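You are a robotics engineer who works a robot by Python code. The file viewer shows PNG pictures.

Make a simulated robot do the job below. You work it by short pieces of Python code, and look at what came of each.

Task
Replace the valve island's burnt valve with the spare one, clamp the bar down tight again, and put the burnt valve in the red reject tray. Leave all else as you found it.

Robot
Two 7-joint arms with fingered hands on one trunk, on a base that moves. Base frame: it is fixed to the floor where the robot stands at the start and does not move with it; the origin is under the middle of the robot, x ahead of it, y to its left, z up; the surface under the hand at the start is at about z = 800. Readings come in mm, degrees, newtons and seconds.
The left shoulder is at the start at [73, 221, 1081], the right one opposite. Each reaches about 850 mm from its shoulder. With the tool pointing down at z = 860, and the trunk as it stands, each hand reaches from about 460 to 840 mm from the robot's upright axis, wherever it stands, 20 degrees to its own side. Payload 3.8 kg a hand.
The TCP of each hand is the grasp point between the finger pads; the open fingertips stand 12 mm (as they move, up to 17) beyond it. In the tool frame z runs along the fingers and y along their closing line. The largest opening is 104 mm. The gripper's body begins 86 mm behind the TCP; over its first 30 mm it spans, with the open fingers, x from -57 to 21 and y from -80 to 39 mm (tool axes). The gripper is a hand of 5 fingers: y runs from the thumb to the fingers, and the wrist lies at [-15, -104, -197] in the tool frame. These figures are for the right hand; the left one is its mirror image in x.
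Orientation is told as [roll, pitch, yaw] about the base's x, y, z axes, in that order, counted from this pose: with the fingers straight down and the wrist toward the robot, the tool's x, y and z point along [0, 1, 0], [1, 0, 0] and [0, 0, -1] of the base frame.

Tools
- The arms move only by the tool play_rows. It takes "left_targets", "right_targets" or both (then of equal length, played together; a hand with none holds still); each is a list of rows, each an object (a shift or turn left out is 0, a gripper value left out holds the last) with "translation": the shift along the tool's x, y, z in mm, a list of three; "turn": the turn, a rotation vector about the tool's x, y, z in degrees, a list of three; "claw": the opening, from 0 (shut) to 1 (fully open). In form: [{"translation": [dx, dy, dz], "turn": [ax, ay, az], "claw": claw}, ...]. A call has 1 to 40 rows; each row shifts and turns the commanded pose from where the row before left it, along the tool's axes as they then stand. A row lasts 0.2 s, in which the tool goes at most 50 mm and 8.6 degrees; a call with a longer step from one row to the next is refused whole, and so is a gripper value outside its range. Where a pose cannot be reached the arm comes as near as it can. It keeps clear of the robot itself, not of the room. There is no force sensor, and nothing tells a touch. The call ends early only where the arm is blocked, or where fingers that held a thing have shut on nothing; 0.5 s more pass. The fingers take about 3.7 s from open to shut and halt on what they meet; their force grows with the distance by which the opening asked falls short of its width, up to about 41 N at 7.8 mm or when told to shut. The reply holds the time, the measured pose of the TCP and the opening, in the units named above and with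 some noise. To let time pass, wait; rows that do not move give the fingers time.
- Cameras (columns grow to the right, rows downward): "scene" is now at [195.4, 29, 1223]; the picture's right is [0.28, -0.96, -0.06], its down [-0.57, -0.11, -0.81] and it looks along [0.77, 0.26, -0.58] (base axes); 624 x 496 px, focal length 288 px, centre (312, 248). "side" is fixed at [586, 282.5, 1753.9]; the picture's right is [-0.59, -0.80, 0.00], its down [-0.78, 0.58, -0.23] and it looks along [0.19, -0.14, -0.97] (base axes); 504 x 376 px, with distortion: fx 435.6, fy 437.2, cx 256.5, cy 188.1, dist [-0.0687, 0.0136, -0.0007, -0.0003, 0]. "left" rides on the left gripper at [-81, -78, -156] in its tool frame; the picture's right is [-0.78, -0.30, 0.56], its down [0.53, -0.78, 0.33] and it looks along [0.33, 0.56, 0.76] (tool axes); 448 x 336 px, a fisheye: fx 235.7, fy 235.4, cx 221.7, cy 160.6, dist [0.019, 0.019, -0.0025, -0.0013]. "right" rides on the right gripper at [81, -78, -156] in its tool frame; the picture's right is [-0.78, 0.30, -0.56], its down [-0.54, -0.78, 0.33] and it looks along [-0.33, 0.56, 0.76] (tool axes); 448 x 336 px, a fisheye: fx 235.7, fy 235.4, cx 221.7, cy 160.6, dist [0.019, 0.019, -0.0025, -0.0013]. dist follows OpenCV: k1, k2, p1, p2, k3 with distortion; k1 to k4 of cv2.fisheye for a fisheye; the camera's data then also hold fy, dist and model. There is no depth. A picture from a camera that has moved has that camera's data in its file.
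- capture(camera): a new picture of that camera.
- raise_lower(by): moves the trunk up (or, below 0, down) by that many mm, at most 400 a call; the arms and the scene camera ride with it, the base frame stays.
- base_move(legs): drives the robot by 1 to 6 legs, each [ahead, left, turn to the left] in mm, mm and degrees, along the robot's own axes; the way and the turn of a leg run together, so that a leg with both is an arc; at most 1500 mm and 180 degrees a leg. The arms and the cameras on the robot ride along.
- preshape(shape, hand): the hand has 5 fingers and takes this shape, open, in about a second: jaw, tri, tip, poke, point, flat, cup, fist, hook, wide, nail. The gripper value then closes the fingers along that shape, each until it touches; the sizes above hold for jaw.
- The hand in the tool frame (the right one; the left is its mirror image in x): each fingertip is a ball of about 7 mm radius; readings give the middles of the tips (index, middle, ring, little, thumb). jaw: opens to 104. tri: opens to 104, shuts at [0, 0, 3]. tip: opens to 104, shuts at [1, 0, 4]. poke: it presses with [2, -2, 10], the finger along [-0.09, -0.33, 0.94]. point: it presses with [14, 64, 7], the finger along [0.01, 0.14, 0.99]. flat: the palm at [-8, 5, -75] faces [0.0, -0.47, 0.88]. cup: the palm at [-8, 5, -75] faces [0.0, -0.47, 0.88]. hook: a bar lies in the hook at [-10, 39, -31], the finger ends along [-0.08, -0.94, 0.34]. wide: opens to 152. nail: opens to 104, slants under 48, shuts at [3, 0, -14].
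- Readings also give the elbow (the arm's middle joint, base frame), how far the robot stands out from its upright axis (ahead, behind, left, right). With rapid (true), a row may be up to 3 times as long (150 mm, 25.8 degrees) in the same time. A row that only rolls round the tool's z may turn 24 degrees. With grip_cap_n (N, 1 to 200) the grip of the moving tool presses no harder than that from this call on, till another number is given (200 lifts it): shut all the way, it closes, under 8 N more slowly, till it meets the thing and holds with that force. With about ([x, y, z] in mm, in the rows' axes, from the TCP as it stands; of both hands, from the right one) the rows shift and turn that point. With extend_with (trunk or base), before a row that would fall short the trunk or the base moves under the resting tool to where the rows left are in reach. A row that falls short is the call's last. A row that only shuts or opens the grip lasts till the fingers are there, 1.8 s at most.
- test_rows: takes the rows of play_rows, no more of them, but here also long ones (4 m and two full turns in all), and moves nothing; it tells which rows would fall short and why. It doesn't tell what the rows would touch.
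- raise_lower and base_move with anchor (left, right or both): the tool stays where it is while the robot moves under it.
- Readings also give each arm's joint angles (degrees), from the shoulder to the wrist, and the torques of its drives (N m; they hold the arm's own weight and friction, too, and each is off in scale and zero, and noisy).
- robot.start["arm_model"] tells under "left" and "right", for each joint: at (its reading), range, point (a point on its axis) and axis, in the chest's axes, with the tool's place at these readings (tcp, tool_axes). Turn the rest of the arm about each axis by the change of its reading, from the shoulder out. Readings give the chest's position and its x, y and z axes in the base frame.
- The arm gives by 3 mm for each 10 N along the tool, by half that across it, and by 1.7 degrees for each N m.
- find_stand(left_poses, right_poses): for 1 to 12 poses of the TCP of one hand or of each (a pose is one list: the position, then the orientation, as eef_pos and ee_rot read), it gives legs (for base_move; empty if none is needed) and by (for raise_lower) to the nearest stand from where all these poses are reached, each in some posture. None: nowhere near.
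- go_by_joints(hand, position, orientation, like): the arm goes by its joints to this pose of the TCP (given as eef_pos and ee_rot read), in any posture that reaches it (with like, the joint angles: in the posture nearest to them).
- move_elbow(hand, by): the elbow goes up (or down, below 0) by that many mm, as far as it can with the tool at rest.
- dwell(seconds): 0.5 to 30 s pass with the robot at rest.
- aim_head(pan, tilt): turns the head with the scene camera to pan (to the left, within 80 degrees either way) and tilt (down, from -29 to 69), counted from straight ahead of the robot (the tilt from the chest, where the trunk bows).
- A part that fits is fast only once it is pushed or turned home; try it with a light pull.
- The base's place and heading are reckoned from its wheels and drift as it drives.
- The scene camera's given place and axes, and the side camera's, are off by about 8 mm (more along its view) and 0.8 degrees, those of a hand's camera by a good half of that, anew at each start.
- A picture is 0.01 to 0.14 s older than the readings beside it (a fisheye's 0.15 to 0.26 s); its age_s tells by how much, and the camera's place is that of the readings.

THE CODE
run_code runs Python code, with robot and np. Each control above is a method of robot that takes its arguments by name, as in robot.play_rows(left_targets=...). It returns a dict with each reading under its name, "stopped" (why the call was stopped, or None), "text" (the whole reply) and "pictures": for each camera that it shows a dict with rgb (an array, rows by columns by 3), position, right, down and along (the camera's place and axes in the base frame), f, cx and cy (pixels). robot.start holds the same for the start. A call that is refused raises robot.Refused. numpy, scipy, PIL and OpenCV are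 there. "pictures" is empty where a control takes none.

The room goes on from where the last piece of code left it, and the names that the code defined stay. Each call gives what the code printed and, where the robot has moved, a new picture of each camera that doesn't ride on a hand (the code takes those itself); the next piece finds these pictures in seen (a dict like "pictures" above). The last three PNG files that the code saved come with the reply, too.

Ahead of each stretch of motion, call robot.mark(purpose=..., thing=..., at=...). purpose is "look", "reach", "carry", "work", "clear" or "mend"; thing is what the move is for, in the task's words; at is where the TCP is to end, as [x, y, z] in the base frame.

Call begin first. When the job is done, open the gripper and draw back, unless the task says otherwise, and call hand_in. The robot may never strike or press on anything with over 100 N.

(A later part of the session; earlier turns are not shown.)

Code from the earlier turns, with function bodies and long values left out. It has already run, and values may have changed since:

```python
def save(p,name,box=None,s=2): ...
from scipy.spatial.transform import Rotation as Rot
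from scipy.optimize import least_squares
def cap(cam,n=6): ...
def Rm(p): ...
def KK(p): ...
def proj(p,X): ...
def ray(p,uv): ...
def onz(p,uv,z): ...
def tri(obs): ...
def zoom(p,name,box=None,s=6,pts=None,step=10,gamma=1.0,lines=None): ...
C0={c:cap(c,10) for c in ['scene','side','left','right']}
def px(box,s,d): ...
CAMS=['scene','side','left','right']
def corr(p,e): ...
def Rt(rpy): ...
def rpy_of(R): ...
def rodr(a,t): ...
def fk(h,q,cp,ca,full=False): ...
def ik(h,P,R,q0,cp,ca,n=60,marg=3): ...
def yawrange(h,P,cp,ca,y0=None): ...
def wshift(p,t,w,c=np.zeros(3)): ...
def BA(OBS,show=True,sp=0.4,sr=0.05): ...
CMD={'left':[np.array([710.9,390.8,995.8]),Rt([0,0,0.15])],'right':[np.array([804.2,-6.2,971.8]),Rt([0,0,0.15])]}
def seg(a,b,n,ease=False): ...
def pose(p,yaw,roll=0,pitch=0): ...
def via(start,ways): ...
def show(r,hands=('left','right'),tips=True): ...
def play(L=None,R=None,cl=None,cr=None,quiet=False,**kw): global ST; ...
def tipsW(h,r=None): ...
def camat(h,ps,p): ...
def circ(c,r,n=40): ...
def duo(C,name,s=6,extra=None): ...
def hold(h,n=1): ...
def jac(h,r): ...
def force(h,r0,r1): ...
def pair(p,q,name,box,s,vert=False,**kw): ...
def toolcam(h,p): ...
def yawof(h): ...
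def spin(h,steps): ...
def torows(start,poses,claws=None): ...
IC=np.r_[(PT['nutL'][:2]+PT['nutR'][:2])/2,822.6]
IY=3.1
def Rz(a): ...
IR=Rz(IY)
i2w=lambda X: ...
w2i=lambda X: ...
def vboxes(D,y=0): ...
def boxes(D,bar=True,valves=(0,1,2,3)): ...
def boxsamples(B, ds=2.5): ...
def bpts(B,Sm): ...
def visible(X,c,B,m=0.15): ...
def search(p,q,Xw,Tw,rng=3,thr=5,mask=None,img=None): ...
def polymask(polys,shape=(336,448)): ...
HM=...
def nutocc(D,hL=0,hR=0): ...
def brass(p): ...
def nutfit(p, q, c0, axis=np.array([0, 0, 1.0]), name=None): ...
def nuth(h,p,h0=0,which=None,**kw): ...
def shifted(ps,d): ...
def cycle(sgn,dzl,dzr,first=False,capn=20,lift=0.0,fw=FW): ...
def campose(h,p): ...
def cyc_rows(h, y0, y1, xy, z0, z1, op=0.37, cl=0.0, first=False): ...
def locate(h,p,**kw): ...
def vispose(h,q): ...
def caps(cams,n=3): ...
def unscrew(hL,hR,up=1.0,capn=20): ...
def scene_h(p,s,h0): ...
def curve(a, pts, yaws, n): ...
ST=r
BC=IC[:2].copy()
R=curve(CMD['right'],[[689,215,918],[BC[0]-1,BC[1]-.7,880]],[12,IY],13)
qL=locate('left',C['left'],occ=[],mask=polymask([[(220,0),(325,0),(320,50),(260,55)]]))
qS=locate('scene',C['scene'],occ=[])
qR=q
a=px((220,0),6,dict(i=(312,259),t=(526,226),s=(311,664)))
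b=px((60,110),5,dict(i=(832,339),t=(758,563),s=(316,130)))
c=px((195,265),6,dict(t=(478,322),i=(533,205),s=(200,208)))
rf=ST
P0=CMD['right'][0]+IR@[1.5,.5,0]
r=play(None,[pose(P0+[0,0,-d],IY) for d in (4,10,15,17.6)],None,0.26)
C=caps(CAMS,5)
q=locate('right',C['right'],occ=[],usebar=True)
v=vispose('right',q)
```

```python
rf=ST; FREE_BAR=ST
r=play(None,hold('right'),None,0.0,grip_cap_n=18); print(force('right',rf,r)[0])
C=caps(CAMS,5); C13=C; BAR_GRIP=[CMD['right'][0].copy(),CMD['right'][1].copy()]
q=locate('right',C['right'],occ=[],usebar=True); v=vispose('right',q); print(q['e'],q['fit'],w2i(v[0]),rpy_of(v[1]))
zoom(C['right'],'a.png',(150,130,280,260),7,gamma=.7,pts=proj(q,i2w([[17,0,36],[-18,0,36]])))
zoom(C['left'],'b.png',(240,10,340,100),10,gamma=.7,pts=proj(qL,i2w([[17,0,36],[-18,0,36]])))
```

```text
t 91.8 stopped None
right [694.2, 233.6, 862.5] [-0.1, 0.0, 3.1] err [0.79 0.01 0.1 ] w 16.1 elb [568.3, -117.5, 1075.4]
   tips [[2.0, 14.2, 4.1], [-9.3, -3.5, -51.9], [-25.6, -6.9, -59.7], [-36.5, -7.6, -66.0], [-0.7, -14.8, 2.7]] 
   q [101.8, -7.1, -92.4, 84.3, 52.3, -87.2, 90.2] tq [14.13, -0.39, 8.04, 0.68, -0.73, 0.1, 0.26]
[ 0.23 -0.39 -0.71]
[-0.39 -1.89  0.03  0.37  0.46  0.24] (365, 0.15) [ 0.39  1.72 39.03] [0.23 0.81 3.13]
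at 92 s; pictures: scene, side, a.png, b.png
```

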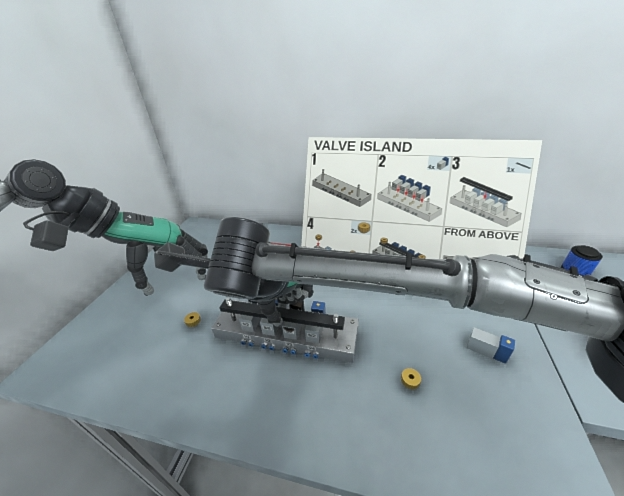

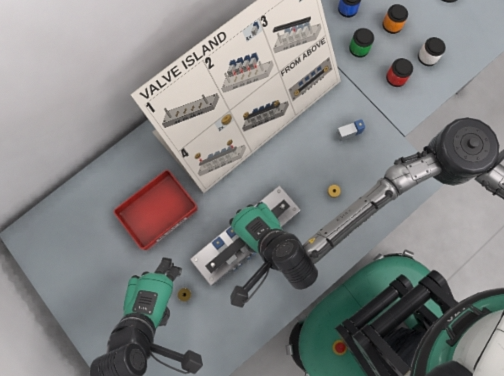

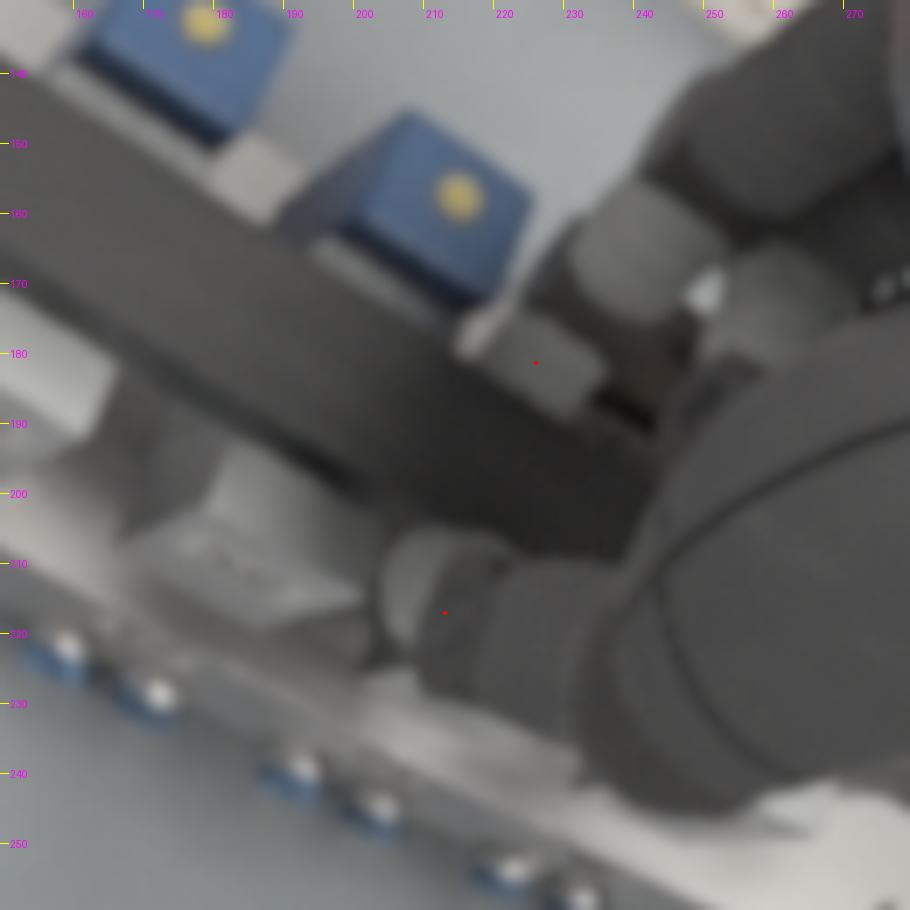

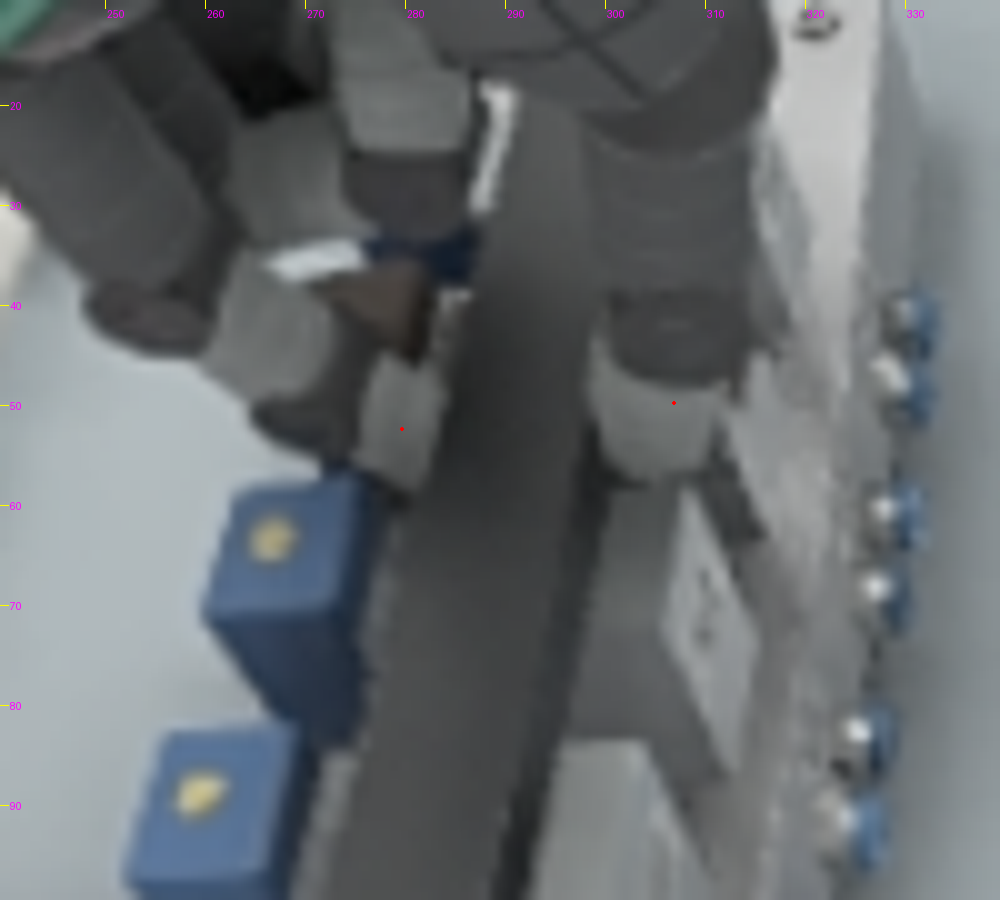

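```python
robot.mark(purpose='carry',thing='clamp bar (lift off the studs)',at=list(BAR_GRIP[0]+[0,0,30]))
r=play(None,[pose(BAR_GRIP[0]+[0,0,d],IY) for d in (1.5,4,7,10,13)]); print(force('right',rf,r)[0])
C=caps(CAMS,5); C14=C
def fitbody(views,B,P0,R0_,occW=(),sig=(4,4,4,4,4,4),rngs=(5,3,2,1.5),skipbottom=False,thr=4):
    # views: (picture, located camera, mask); B boxes in the body frame; occW boxes in the island frame
    B=np.array(B,float); Sm=boxsamples(B,1.5)
    if skipbottom: Sm=Sm[Sm[:,3]>0]
    X,T=bpts(B,Sm); x=np.zeros(6)
    def PR(x): return P0+R0_@x[:3],R0_@Rot.from_rotvec(np.radians(x[3:])).as_matrix()
    for rng in rngs:
        P_,R_=PR(x); dat=[]
        for p,q,mk in views:
            v=visible(X,R_.T@(q['position']-P_),B); Xw=X@R_.T+P_
            if len(occW): v&=visible(w2i(Xw),w2i(q['position']),occW)
            uv,n,ok,g=search(p,q,Xw[v],T[v]@R_.T,rng,thr,mk); dat.append((q,X[v][ok],uv[ok],n[ok],np.minimum(g[ok]/15,1)))
        def f(x):
            P_,R_=PR(x); return np.concatenate([((proj(q,Xb@R_.T+P_)-uv)*n).sum(1)*w/(.25*rng) for q,Xb,uv,n,w in dat if len(Xb)]+[x/np.array(sig)*.7])
        x=least_squares(f,x,loss='cauchy').x
    P_,R_=PR(x); return P_,R_,[proj(q,Xb@R_.T+P_) if len(Xb) else [] for q,Xb,_,_,_ in dat],float(np.median(np.abs(f(x)))*.25*rng)
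BARB=[((-9.9,-105.7,-4.4),(9.9,105.7,4.4))]
def isl(P_,R_): return w2i(P_),Rot.from_matrix(IR.T@R_).as_euler('xyz',degrees=True)
def barpose(C,zb,names=None,P0=None,R0_=None):
    occ=[np.array([(-11,-107,zb-5),(11,107,zb+5)])]
    mL=polymask([[(220,0),(325,0),(320,55),(260,55)]]); mS=polymask([[(245,270),(312,270),(312,300),(290,305),(282,328),(262,328)]])
    qs={'right':locate('right',C['right'],bar=False,occ=occ),'left':locate('left',C['left'],bar=False,occ=occ,mask=mL),'scene':locate('scene',C['scene'],bar=False,occ=occ,mask=mS)}
    V=[(C['right'],qs['right'],HM['right']),(C['left'],qs['left'],mL|HM['left']),(C['scene'],qs['scene'],mS)]
    P_,R_,pts,res=fitbody(V,BARB,i2w([0,0,zb]) if P0 is None else P0,IR if R0_ is None else R0_)
    v=vispose('right',qs['right'])
    print('bar',isl(P_,R_),round(res,2),'holes',w2i(P_+R_@[0,92.05,-4.4]),w2i(P_+R_@[0,-92.05,-4.4]),'hand',w2i(v[0]),rpy_of(v[1]),[qs[k]['fit'] for k in qs])
    if names:
        zoom(C['right'],names[0],(60,90,320,290),4,pts=pts[0],step=20);zoom(C['left'],names[1],(220,0,370,170),5,pts=pts[1],step=20);zoom(C['scene'],names[2],(195,265,375,375),6,pts=pts[2],step=20)
    return P_,R_,qs
barpose(C13,35.7)
_=barpose(C,47,['a.png','b.png','c.png'])
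```

```text
t 93.3 stopped None
right [692.9, 233.5, 875.3] [-0.1, 0.0, 3.1] err [-0.51 -0.09 -0.1 ] w 14.9 elb [570.6, -117.0, 1079.2]
   tips [[1.2, 14.1, 3.7], [-8.2, -1.6, -59.0], [-26.2, -4.3, -66.3], [-36.7, -5.6, -71.4], [-0.7, -14.8, 2.7]] 
   q [102.8, -6.9, -91.0, 84.5, 53.2, -88.2, 89.3] tq [13.98, -0.67, 7.74, 0.06, -0.82, 0.02, 0.26]
[-0.61 -0.23  0.01]
Traceback (most recent call last):
  File "code43", line 34, in <module>
    barpose(C13,35.7)
    ~~~~~~~^^^^^^^^^^
  File "code43", line 26, in barpose
    qs={'right':locate('right',C['right'],bar=False,occ=occ),'left':locate('left',C['left'],bar=False,occ=occ,mask=mL),'scene':locate('scene',C['scene'],bar=False,occ=occ,mask=mS)}
                                                                                                                               ~~~~~~^^^^^^^^^^^^^^^^^^^^^^^^^^^^^^^^^^^^^^^^^^^^^^
  File "code29", line 11, in locate
    if mk is not None: ok&=~mk[np.clip(uv[:,1].astype(int),0,H-1),np.clip(uv[:,0].astype(int),0,W-1)]
                            ~~^^^^^^^^^^^^^^^^^^^^^^^^^^^^^^^^^^^^^^^^^^^^^^^^^^^^^^^^^^^^^^^^^^^^^^^
IndexError: index 351 is out of bounds for axis 0 with size 336
at 93 s; pictures: scene, side
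```

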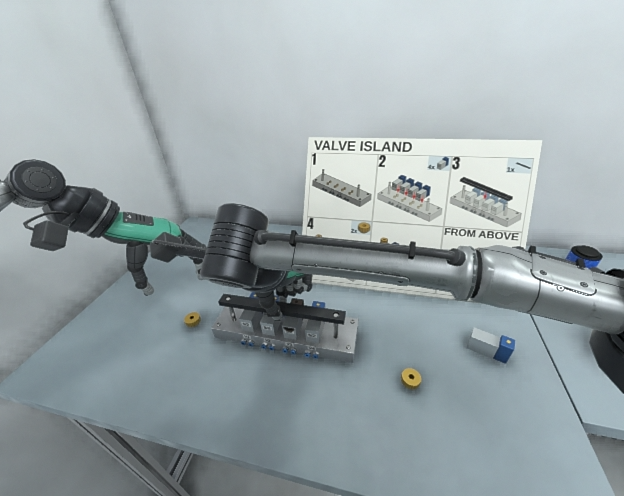

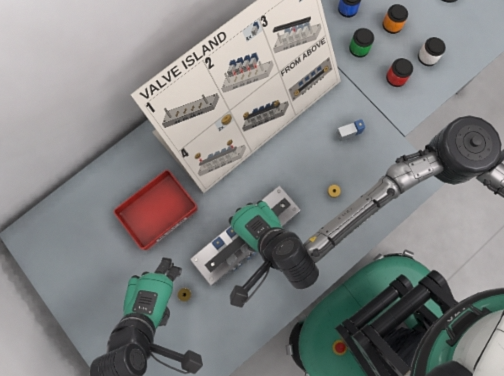

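```python
def barpose(C,zb,names=None,P0=None,R0_=None,mL=None):
    occ=[np.array([(-11,-107,zb-5),(11,107,zb+5)])]
    if mL is None: mL=polymask([[(220,0),(325,0),(320,55),(260,55)]])
    mS=polymask([[(245,270),(312,270),(312,300),(290,305),(282,328),(262,328)]],(496,624))
    qs={'right':locate('right',C['right'],bar=False,occ=occ),'left':locate('left',C['left'],bar=False,occ=occ,mask=mL),'scene':locate('scene',C['scene'],bar=False,occ=occ,mask=mS)}
    V=[(C['right'],qs['right'],HM['right']),(C['left'],qs['left'],mL|HM['left']),(C['scene'],qs['scene'],mS)]
    P_,R_,pts,res=fitbody(V,BARB,i2w([0,0,zb]) if P0 is None else P0,IR if R0_ is None else R0_)
    v=vispose('right',qs['right'])
    print('bar',isl(P_,R_),round(res,2),'holes',w2i(P_+R_@[0,92.05,-4.4]),w2i(P_+R_@[0,-92.05,-4.4]),'hand',w2i(v[0]),rpy_of(v[1]),[qs[k]['fit'] for k in qs])
    if names:
        zoom(C['right'],names[0],(60,90,320,290),4,pts=pts[0],step=20);zoom(C['left'],names[1],(220,0,370,170),5,pts=pts[1],step=20);zoom(C['scene'],names[2],(195,265,375,375),6,pts=pts[2],step=20)
    return P_,R_,qs
barpose(C13,35.7)
_=barpose(C,47,['a.png','b.png','c.png'])
```

```text
bar (array([ 0.72,  0.43, 33.88]), array([ -0.98, -36.1 ,   0.29])) 0.19 holes [ 3.78 92.41 29.04] [  2.84 -91.67  31.6 ] hand [ 0.5   1.7  39.14] [0.27 1.04 3.13] [(241, 0.16), (280, 0.13), (313, 0.25)]
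bar (array([-2.37, -1.2 , 52.16]), array([  0.84, -34.55,   0.31])) 0.2 holes [-1.14 90.91 49.64] [  1.4  -93.16  47.42] hand [-0.46  1.01 51.22] [0.25 0.76 3.12] [(244, 0.19), (259, 0.14), (282, 0.22)]
at 93 s; pictures: a.png, b.png, c.png
```

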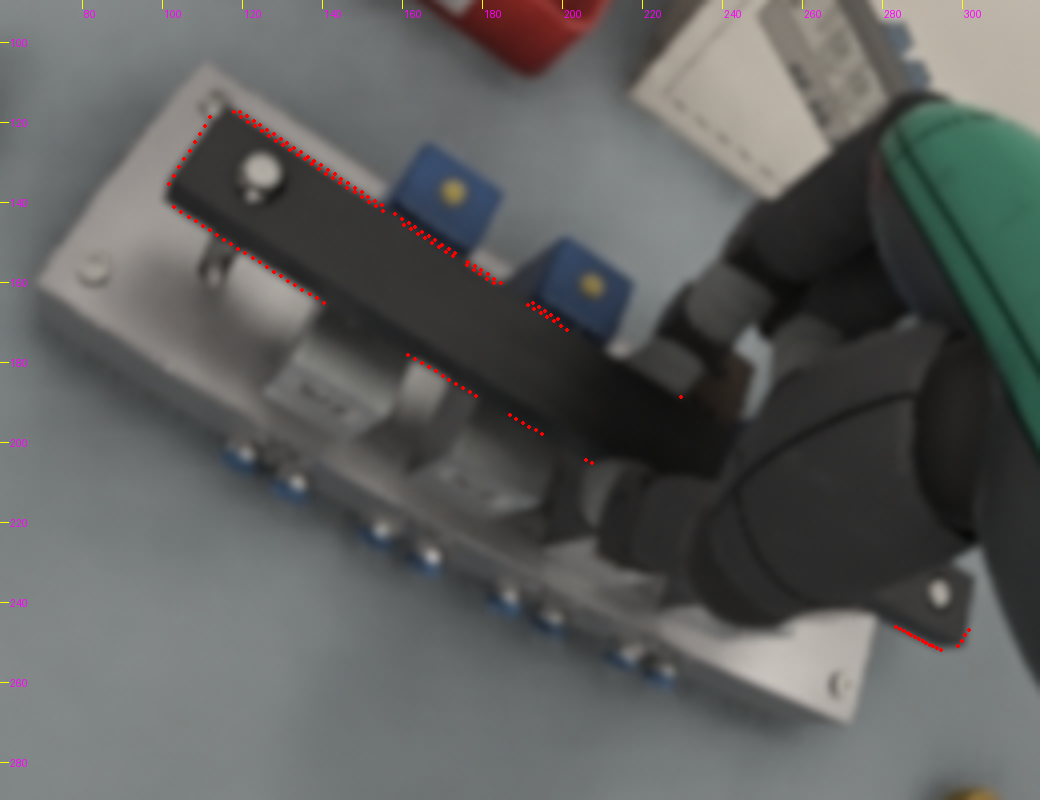

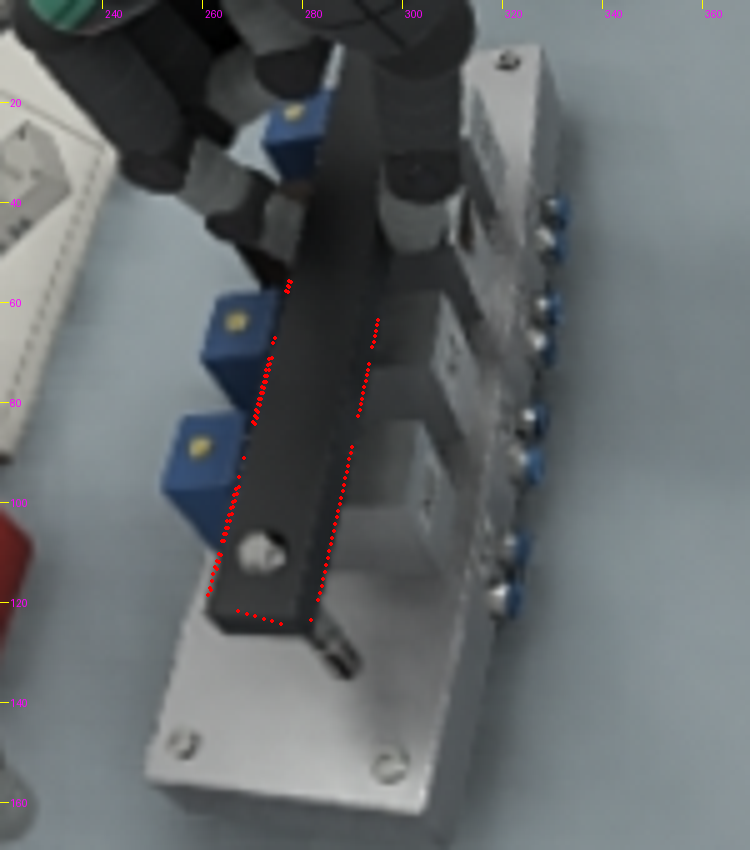

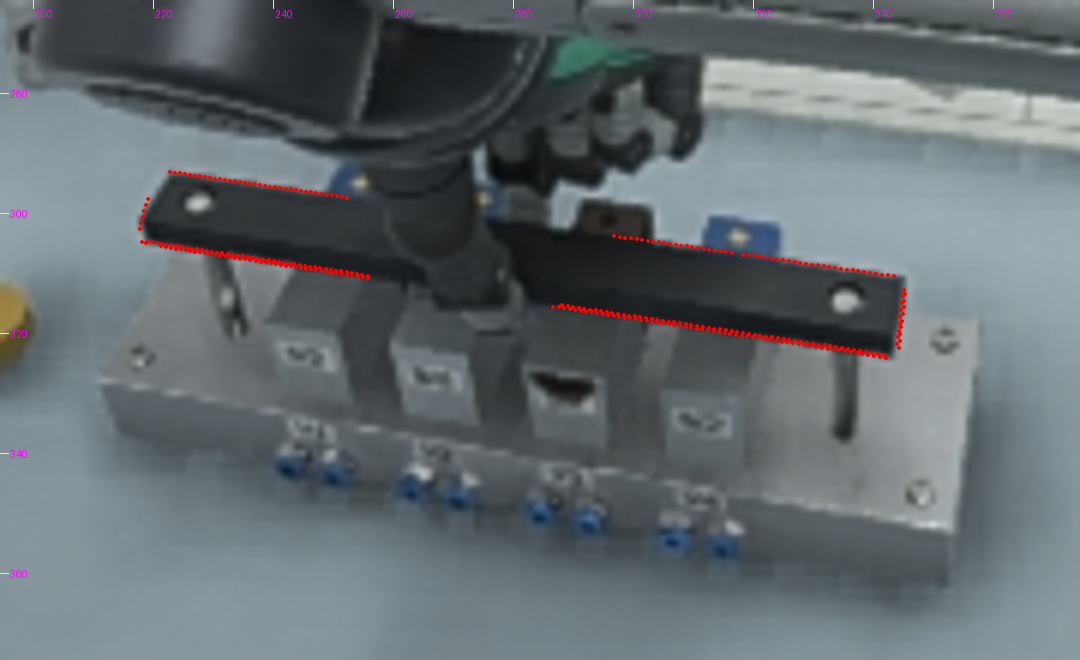

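```python
def fitbody(views,B,P0,R0_,occW=(),sig=(4,4,4,4,4,4),rngs=(5,3,2,1.5),skipbottom=False,thr=4,sil=False):
    B=np.array(B,float); Sm=boxsamples(B,1.5)
    if skipbottom: Sm=Sm[Sm[:,3]>0]
    X,T=bpts(B,Sm); x=np.zeros(6); Ns=(2*Sm[:,1:4]-1)*(1-T)
    def PR(x): return P0+R0_@x[:3],R0_@Rot.from_rotvec(np.radians(x[3:])).as_matrix()
    for rng in rngs:
        P_,R_=PR(x); dat=[]
        for p,q,mk in views:
            cb=R_.T@(q['position']-P_); v=visible(X,cb,B); Xw=X@R_.T+P_
            if sil: v&=((Ns*(cb-X))>0).sum(1)==1
            if len(occW): v&=visible(w2i(Xw),w2i(q['position']),occW)
            uv,n,ok,g=search(p,q,Xw[v],T[v]@R_.T,rng,thr,mk); dat.append((q,X[v][ok],uv[ok],n[ok],np.minimum(g[ok]/15,1)))
        def f(x):
            P_,R_=PR(x); a=np.concatenate([((proj(q,Xb@R_.T+P_)-uv)*n).sum(1)*w/(.25*rng) for q,Xb,uv,n,w in dat if len(Xb)])
            return np.r_[np.sign(a)*np.sqrt(np.log1p(a*a)),x/np.array(sig)*2]
        x=least_squares(f,x).x
    P_,R_=PR(x); return P_,R_,[proj(q,Xb@R_.T+P_) if len(Xb) else [] for q,Xb,_,_,_ in dat],float(np.median(np.abs(f(x)))*.25*rng)
def barpose(C,zb,names=None,P0=None,R0_=None,mL=None):
    occ=[np.array([(-11,-107,zb-5),(11,107,zb+5)])]
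    if mL is None: mL=polymask([[(220,0),(325,0),(320,55),(260,55)]])
    mS=polymask([[(245,270),(312,270),(312,300),(290,305),(282,328),(262,328)]],(496,624))
    qs={'right':locate('right',C['right'],bar=False,occ=occ),'left':locate('left',C['left'],bar=False,occ=occ,mask=mL),'scene':locate('scene',C['scene'],bar=False,occ=occ,mask=mS)}
    V=[(C['right'],qs['right'],HM['right']),(C['left'],qs['left'],mL|HM['left']),(C['scene'],qs['scene'],mS)]
    P_,R_,pts,res=fitbody(V,BARB,i2w([0,0,zb]) if P0 is None else P0,IR if R0_ is None else R0_,sil=True,sig=(4,4,4,4,1.5,4))
    v=vispose('right',qs['right'])
    print('bar',isl(P_,R_),round(res,2),'holes',w2i(P_+R_@[0,92.05,-4.4]),w2i(P_+R_@[0,-92.05,-4.4]),'hand',w2i(v[0]),rpy_of(v[1]),[qs[k]['fit'] for k in qs])
    if names:
        zoom(C['right'],names[0],(60,90,320,290),4,pts=pts[0],step=20);zoom(C['left'],names[1],(220,0,370,170),5,pts=pts[1],step=20);zoom(C['scene'],names[2],(195,265,375,375),6,pts=pts[2],step=20)
    return P_,R_,qs
barpose(C13,35.7);barpose(C14,48)
r=play(None,[pose(BAR_GRIP[0]+[0,0,d],IY) for d in (16,20,24,27)]); print(force('right',rf,r)[0])
C=caps(CAMS,5); C15=C
_=barpose(C,62,['a.png','b.png','c.png'])
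```

```text
bar (array([ 0.16,  0.2 , 35.72]), array([-0.28, -1.1 , -0.08])) 0.14 holes [ 0.38 92.23 30.87] [  0.12 -91.87  31.78] hand [ 0.5   1.7  39.14] [0.27 1.04 3.13] [(241, 0.16), (280, 0.13), (313, 0.25)]
bar (array([-1.83, -1.48, 51.93]), array([0.67, 0.9 , 0.85])) 0.18 holes [-3.25 90.6  48.6 ] [ -0.56 -93.46  46.46] hand [-0.36  0.98 51.27] [0.28 0.88 3.12] [(234, 0.17), (258, 0.14), (290, 0.22)]
t 94.4 stopped None
right [695.1, 235.0, 891.6] [-0.1, 0.0, 3.1] err [1.69 1.41 2.2 ] w 14.9 elb [568.5, -115.1, 1088.5]
   tips [[1.2, 14.1, 3.7], [-8.2, -1.6, -59.0], [-26.2, -4.3, -66.3], [-36.7, -5.6, -71.4], [-0.7, -14.8, 2.7]] 
   q [103.7, -7.0, -89.6, 84.5, 54.0, -89.4, 88.5] tq [14.17, 0.26, 7.96, 0.26, -0.74, -0.01, 0.24]
[-0.15  0.13 -0.47]
bar (array([-1.  , -0.58, 63.95]), array([0.24, 2.02, 1.  ])) 0.21 holes [-2.75 91.47 59.93] [  0.44 -92.6   59.17] hand [ 0.45  1.36 63.76] [0.33 0.61 3.07] [(182, 0.17), (243, 0.15), (290, 0.22)]
at 94 s; pictures: scene, side, a.png, b.png, c.png
```

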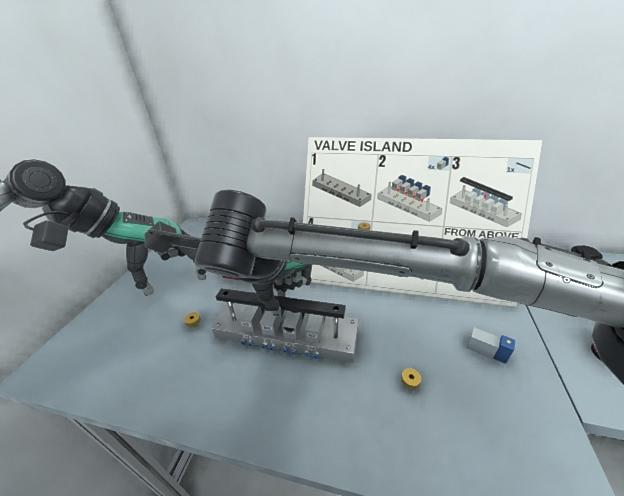

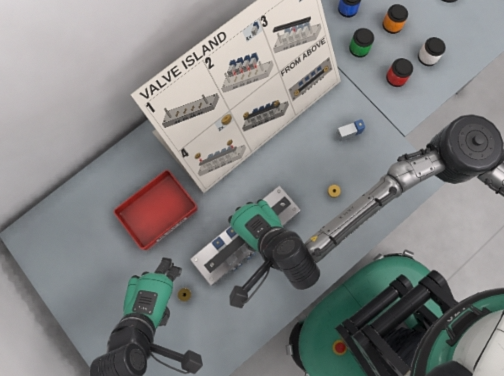

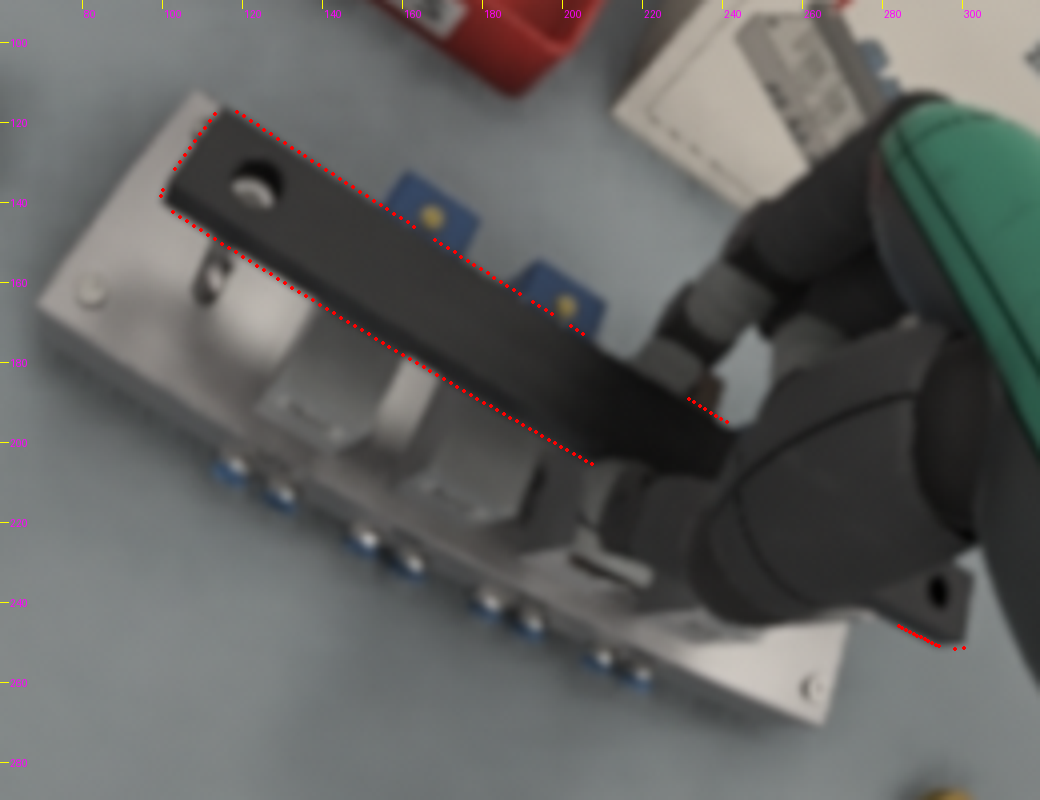

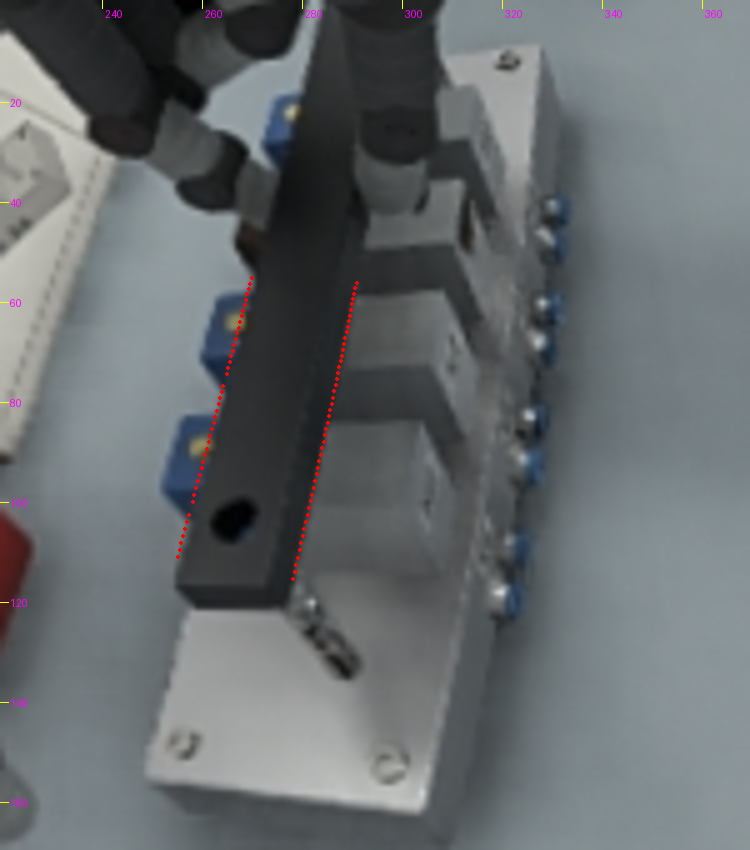

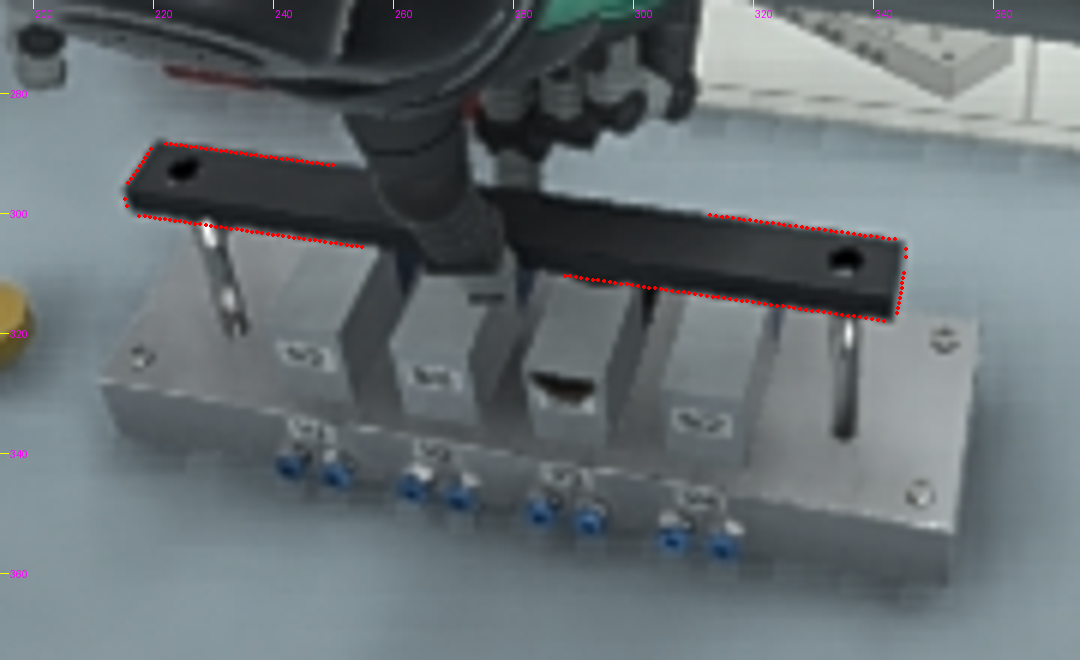

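```python
side=locate('side',C0['side'],usebar=True)
print('lamps',[onz(side,u,850) for u in [(403,67),(364,38),(436,47)]])
V3=i2w([8.9,-19,27.7]); print(V3)
R=curve(CMD['right'],[[690,215,915],[665,-30,925],[640,-300,905]],[5,15,20],22)
L=hold('left',6)+curve(CMD['left'],[[696,330,912],[V3[0],V3[1]+8,900],V3+[0,0,30]],[-20,1,IY],16)
print(robot.test_rows(left_targets=torows(CMD['left'],L),right_targets=torows(CMD['right'],R))['text'])
```

```text
lamps [array([ 789.89, -281.48,  850.  ]), array([ 900.13, -256.44,  850.  ]), array([ 782.38, -379.82,  850.  ])]
[702.85 215.22 850.3 ]
every row is in reach
left fingertips at the last pose, as now bent (base frame): [[745.0, 208.0, 876.0], [744.0, 225.0, 876.0], [694.0, 239.0, 936.0], [692.0, 250.0, 942.0], [659.0, 213.0, 877.0]]
right fingertips at the last pose, as now bent (base frame): [[653.0, -294.0, 902.0], [641.0, -308.0, 965.0], [645.0, -325.0, 972.0], [648.0, -336.0, 977.0], [626.0, -305.0, 903.0]]
at 94 s; pictures: scene, side
```

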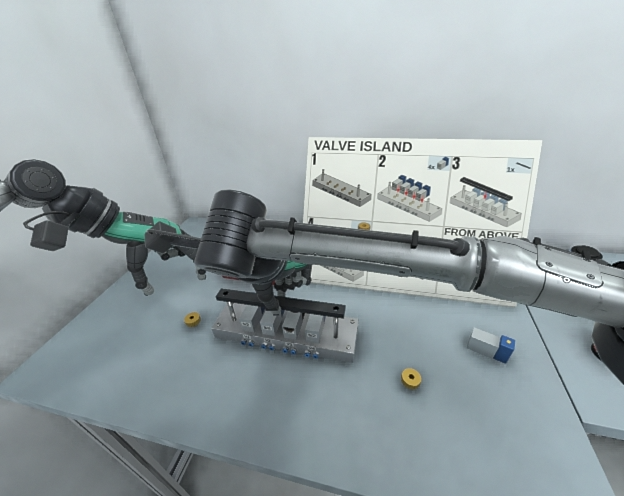

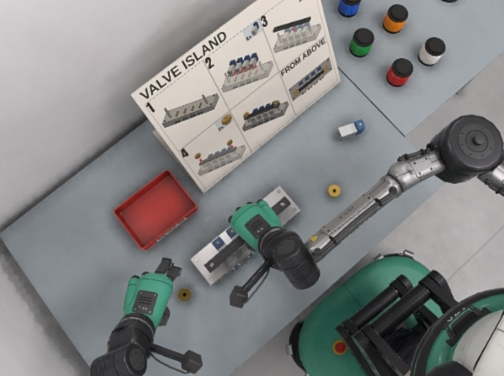

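```python
BAR_CLEAR=[CMD['right'][0].copy(),CMD['right'][1].copy()]; LEFT_WAIT=[CMD['left'][0].copy(),CMD['left'][1].copy()]
robot.mark(purpose='carry',thing='clamp bar (hold aside)',at=[640,-300,905])
r=play(None,R)
Ca=caps(CAMS,5)
robot.mark(purpose='reach',thing='burnt valve',at=list(V3))
r=robot.preshape(shape='tip',hand='left')
L=curve(CMD['left'],[[696,330,912],[V3[0],V3[1]+8,900],V3+[0,0,30]],[-20,1,IY],12)
r=play(L,None,0.66)
C=caps(CAMS,5); C16=C
q=locate('left',C['left'],bar=False,occ=[],name='a.png',box=(150,110,390,290),s=5); v=vispose('left',q); print(q['e'],q['fit'],w2i(v[0]),rpy_of(v[1]))
pair(C15['right'],C['right'],'b.png',(80,100,320,270),3,True,step=20)
pair(Ca['scene'],C['scene'],'c.png',(195,275,375,365),6,True)
```

```text
t 99.4 stopped None
right [639.0, -300.3, 905.9] [-0.3, -0.1, 20.0] err [-1.  -0.3  0.9] w 14.9 elb [241.8, -470.4, 1084.7]
   tips [[1.2, 14.1, 3.7], [-8.2, -1.6, -59.0], [-26.2, -4.3, -66.3], [-36.7, -5.6, -71.4], [-0.7, -14.8, 2.7]] 
   q [99.8, 104.5, -82.9, 131.2, 88.0, -56.0, 8.4] tq [5.61, -0.07, 7.69, -0.39, -0.02, 0.83, 0.26]
t 103.2 stopped None
left [702.4, 215.1, 879.3] [0.0, 0.0, 2.9] err [-0.45 -0.12 -1.  ] w 70.9 elb [434.0, 505.0, 1018.5]
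   tips [[-0.1, 40.8, 3.9], [8.8, -3.6, -47.2], [24.8, -7.4, -55.0], [35.6, -8.4, -61.1], [-0.1, -41.6, 2.6]] 
   q [75.4, 61.3, -61.4, 130.4, 48.8, -86.2, 65.5] tq [7.25, 2.82, 10.0, 1.42, -0.71, 0.53, 0.04]
[-4.89  0.24 -1.26 -0.04 -0.88 -0.44] (331, 0.2) [  7.59 -18.27  58.52] [-0.54  0.6   2.34]
at 103 s; pictures: scene, side, a.png, b.png, c.png
```

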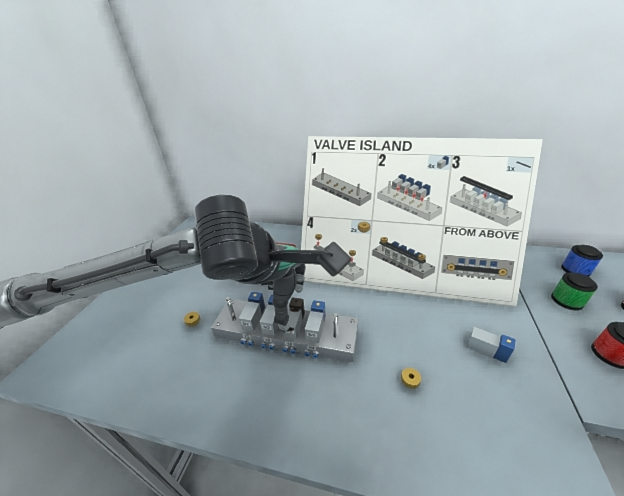

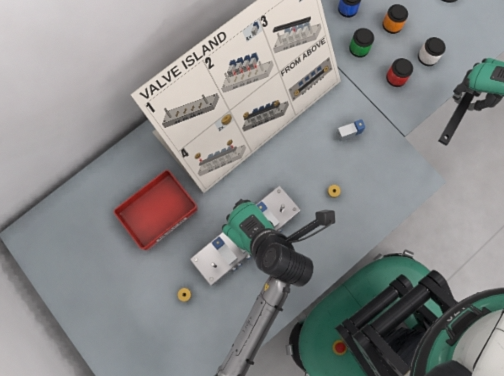

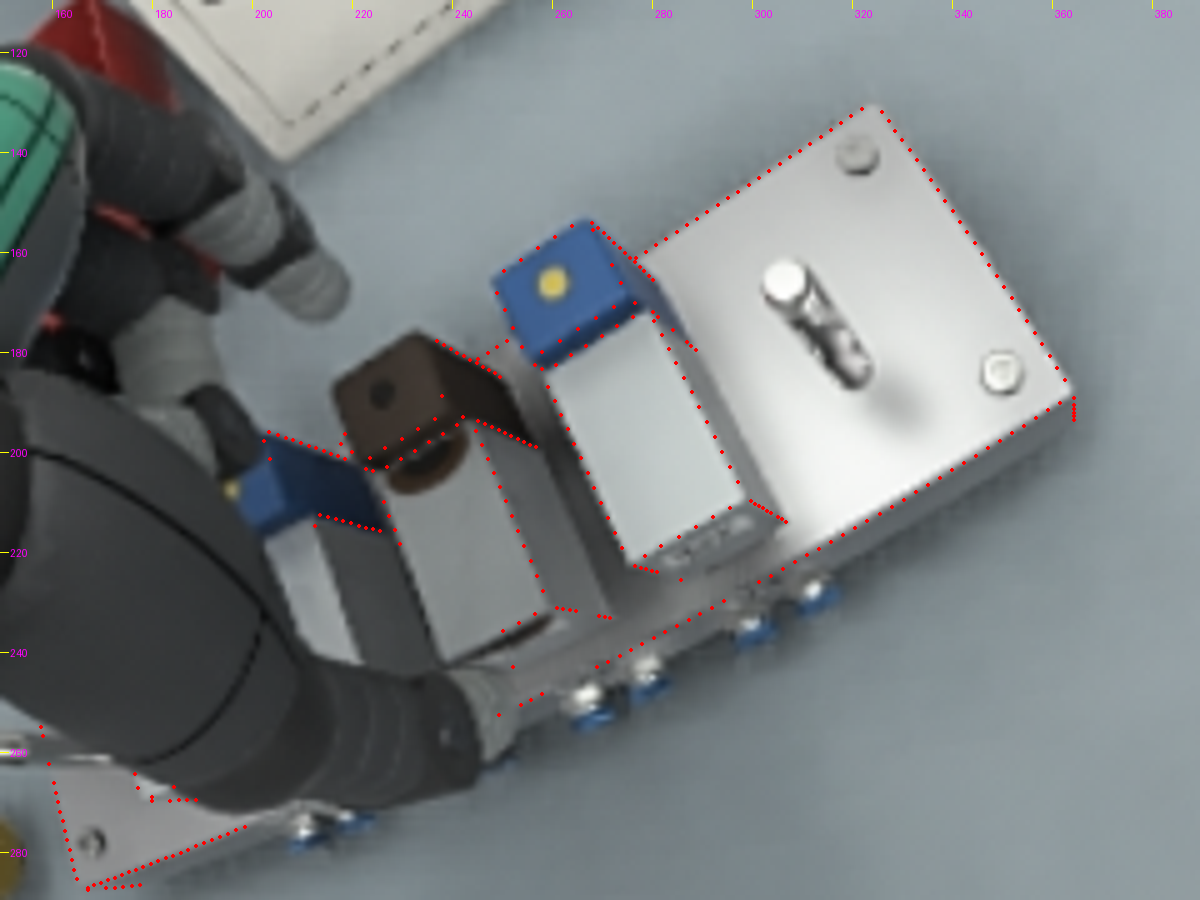

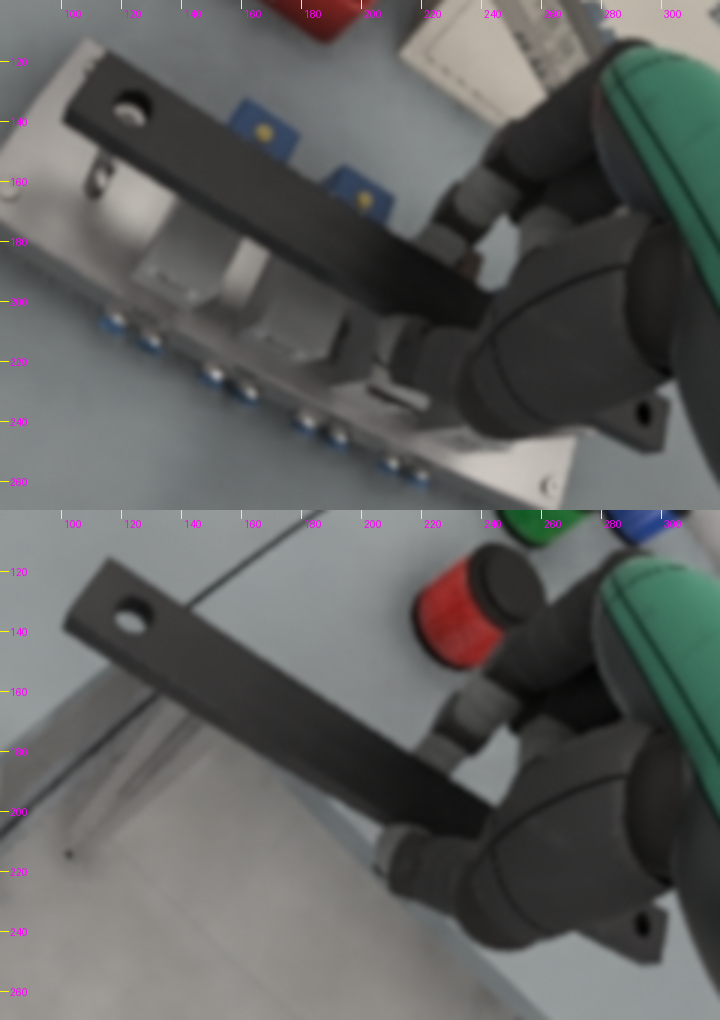

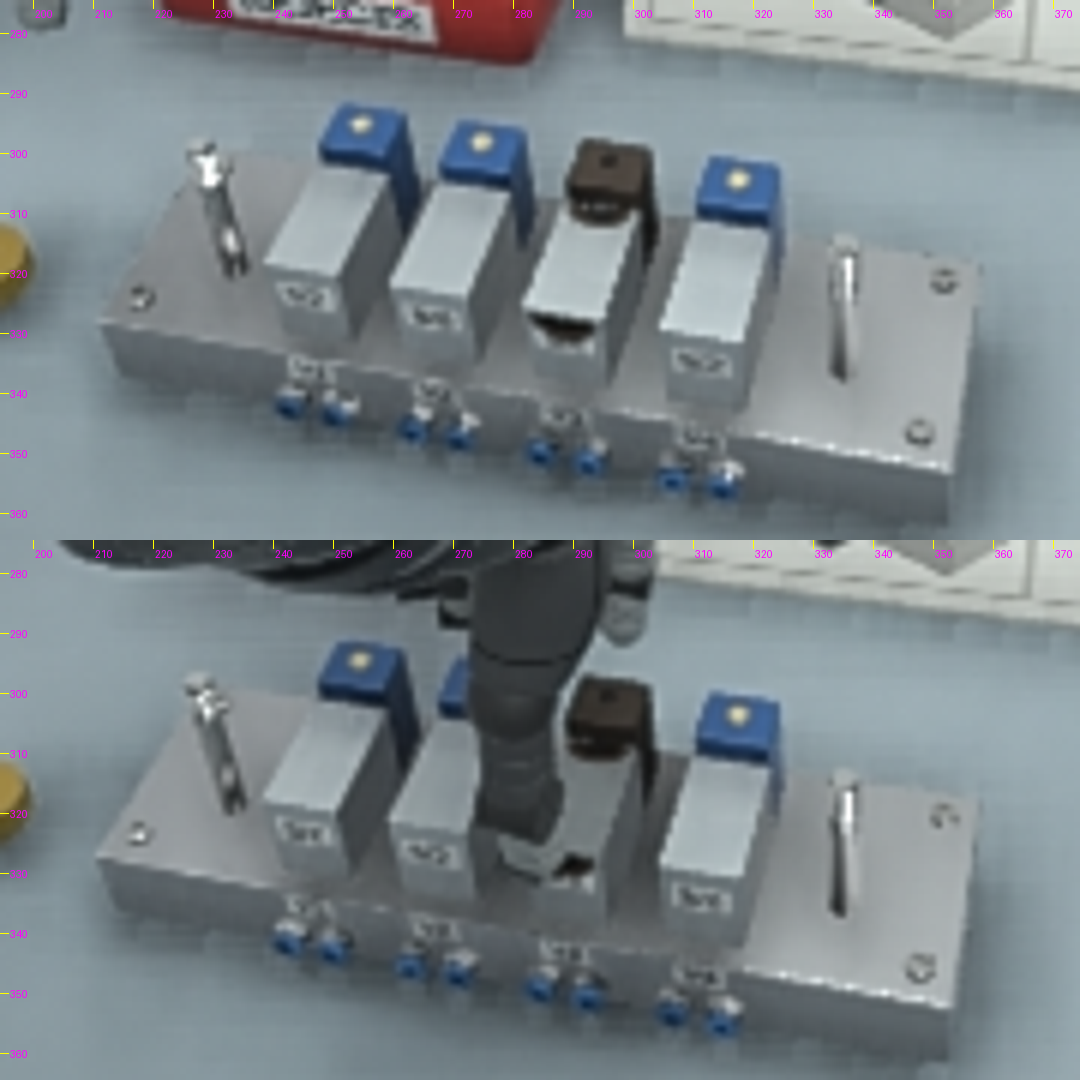

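```python
VG=CMD['left'][0]+IR@[1.5,-.7,-32]; VY=IY+.6
r=play([pose(VG+[0,0,d],VY) for d in (26,16,7,2,0)],None); FREE_V=r
C17=caps(['left','scene'],5)
q=locate('left',C17['left'],bar=False,occ=[]); v=vispose('left',q); print(q['e'],q['fit'],w2i(v[0]),rpy_of(v[1]))
r=play(hold('left',4),None,0.0,grip_cap_n=28); print(force('left',FREE_V,r)[0])
C=caps(CAMS,5); C18=C
q=locate('left',C['left'],bar=False,occ=[]); v=vispose('left',q); print(q['e'],q['fit'],w2i(v[0]),rpy_of(v[1]))
pair(C17['left'],C['left'],'a.png',(180,140,290,275),6,pts=proj(q,i2w([[44.1,-19,23],[-27.5,-19,23]])))
pair(C17['scene'],C['scene'],'b.png',(250,280,330,360),8)
```

```text
t 104.8 stopped None
left [703.3, 214.5, 847.3] [0.0, 0.0, 3.6] err [-1.09 -0.1  -1.  ] w 70.9 elb [433.5, 504.6, 1006.2]
   tips [[-0.1, 40.8, 3.9], [8.8, -3.6, -47.2], [24.8, -7.4, -55.0], [35.6, -8.4, -61.1], [-0.1, -41.6, 2.6]] 
   q [71.8, 60.9, -63.7, 129.7, 43.7, -83.6, 67.4] tq [7.7, 3.19, 10.03, 2.16, -0.76, 0.3, 0.07]
[-2.2   0.24 -1.1   0.11 -0.88 -0.31] (272, 0.21) [  8.45 -19.64  24.01] [-0.46  0.68  3.1 ]
t 107.1 stopped None
left [703.4, 214.5, 847.3] [0.0, 0.0, 3.6] err [-0.99 -0.1  -1.  ] w 44.9 elb [433.5, 504.6, 1006.2]
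   tips [[1.3, 34.1, 3.9], [9.4, -3.1, -56.7], [24.1, -6.2, -64.8], [36.2, -6.5, -69.5], [-0.1, -31.7, 3.1]] 
   q [71.8, 60.9, -63.7, 129.6, 43.7, -83.6, 67.4] tq [7.79, 3.2, 10.18, 2.13, -0.93, 0.41, 0.09]
[-0.93  0.17 -0.03]
[-2.3   0.37 -1.39  0.11 -0.88 -0.28] (273, 0.24) [  8.38 -19.52  24.22] [-0.48  0.67  3.13]
at 107 s; pictures: scene, side, a.png, b.png
```

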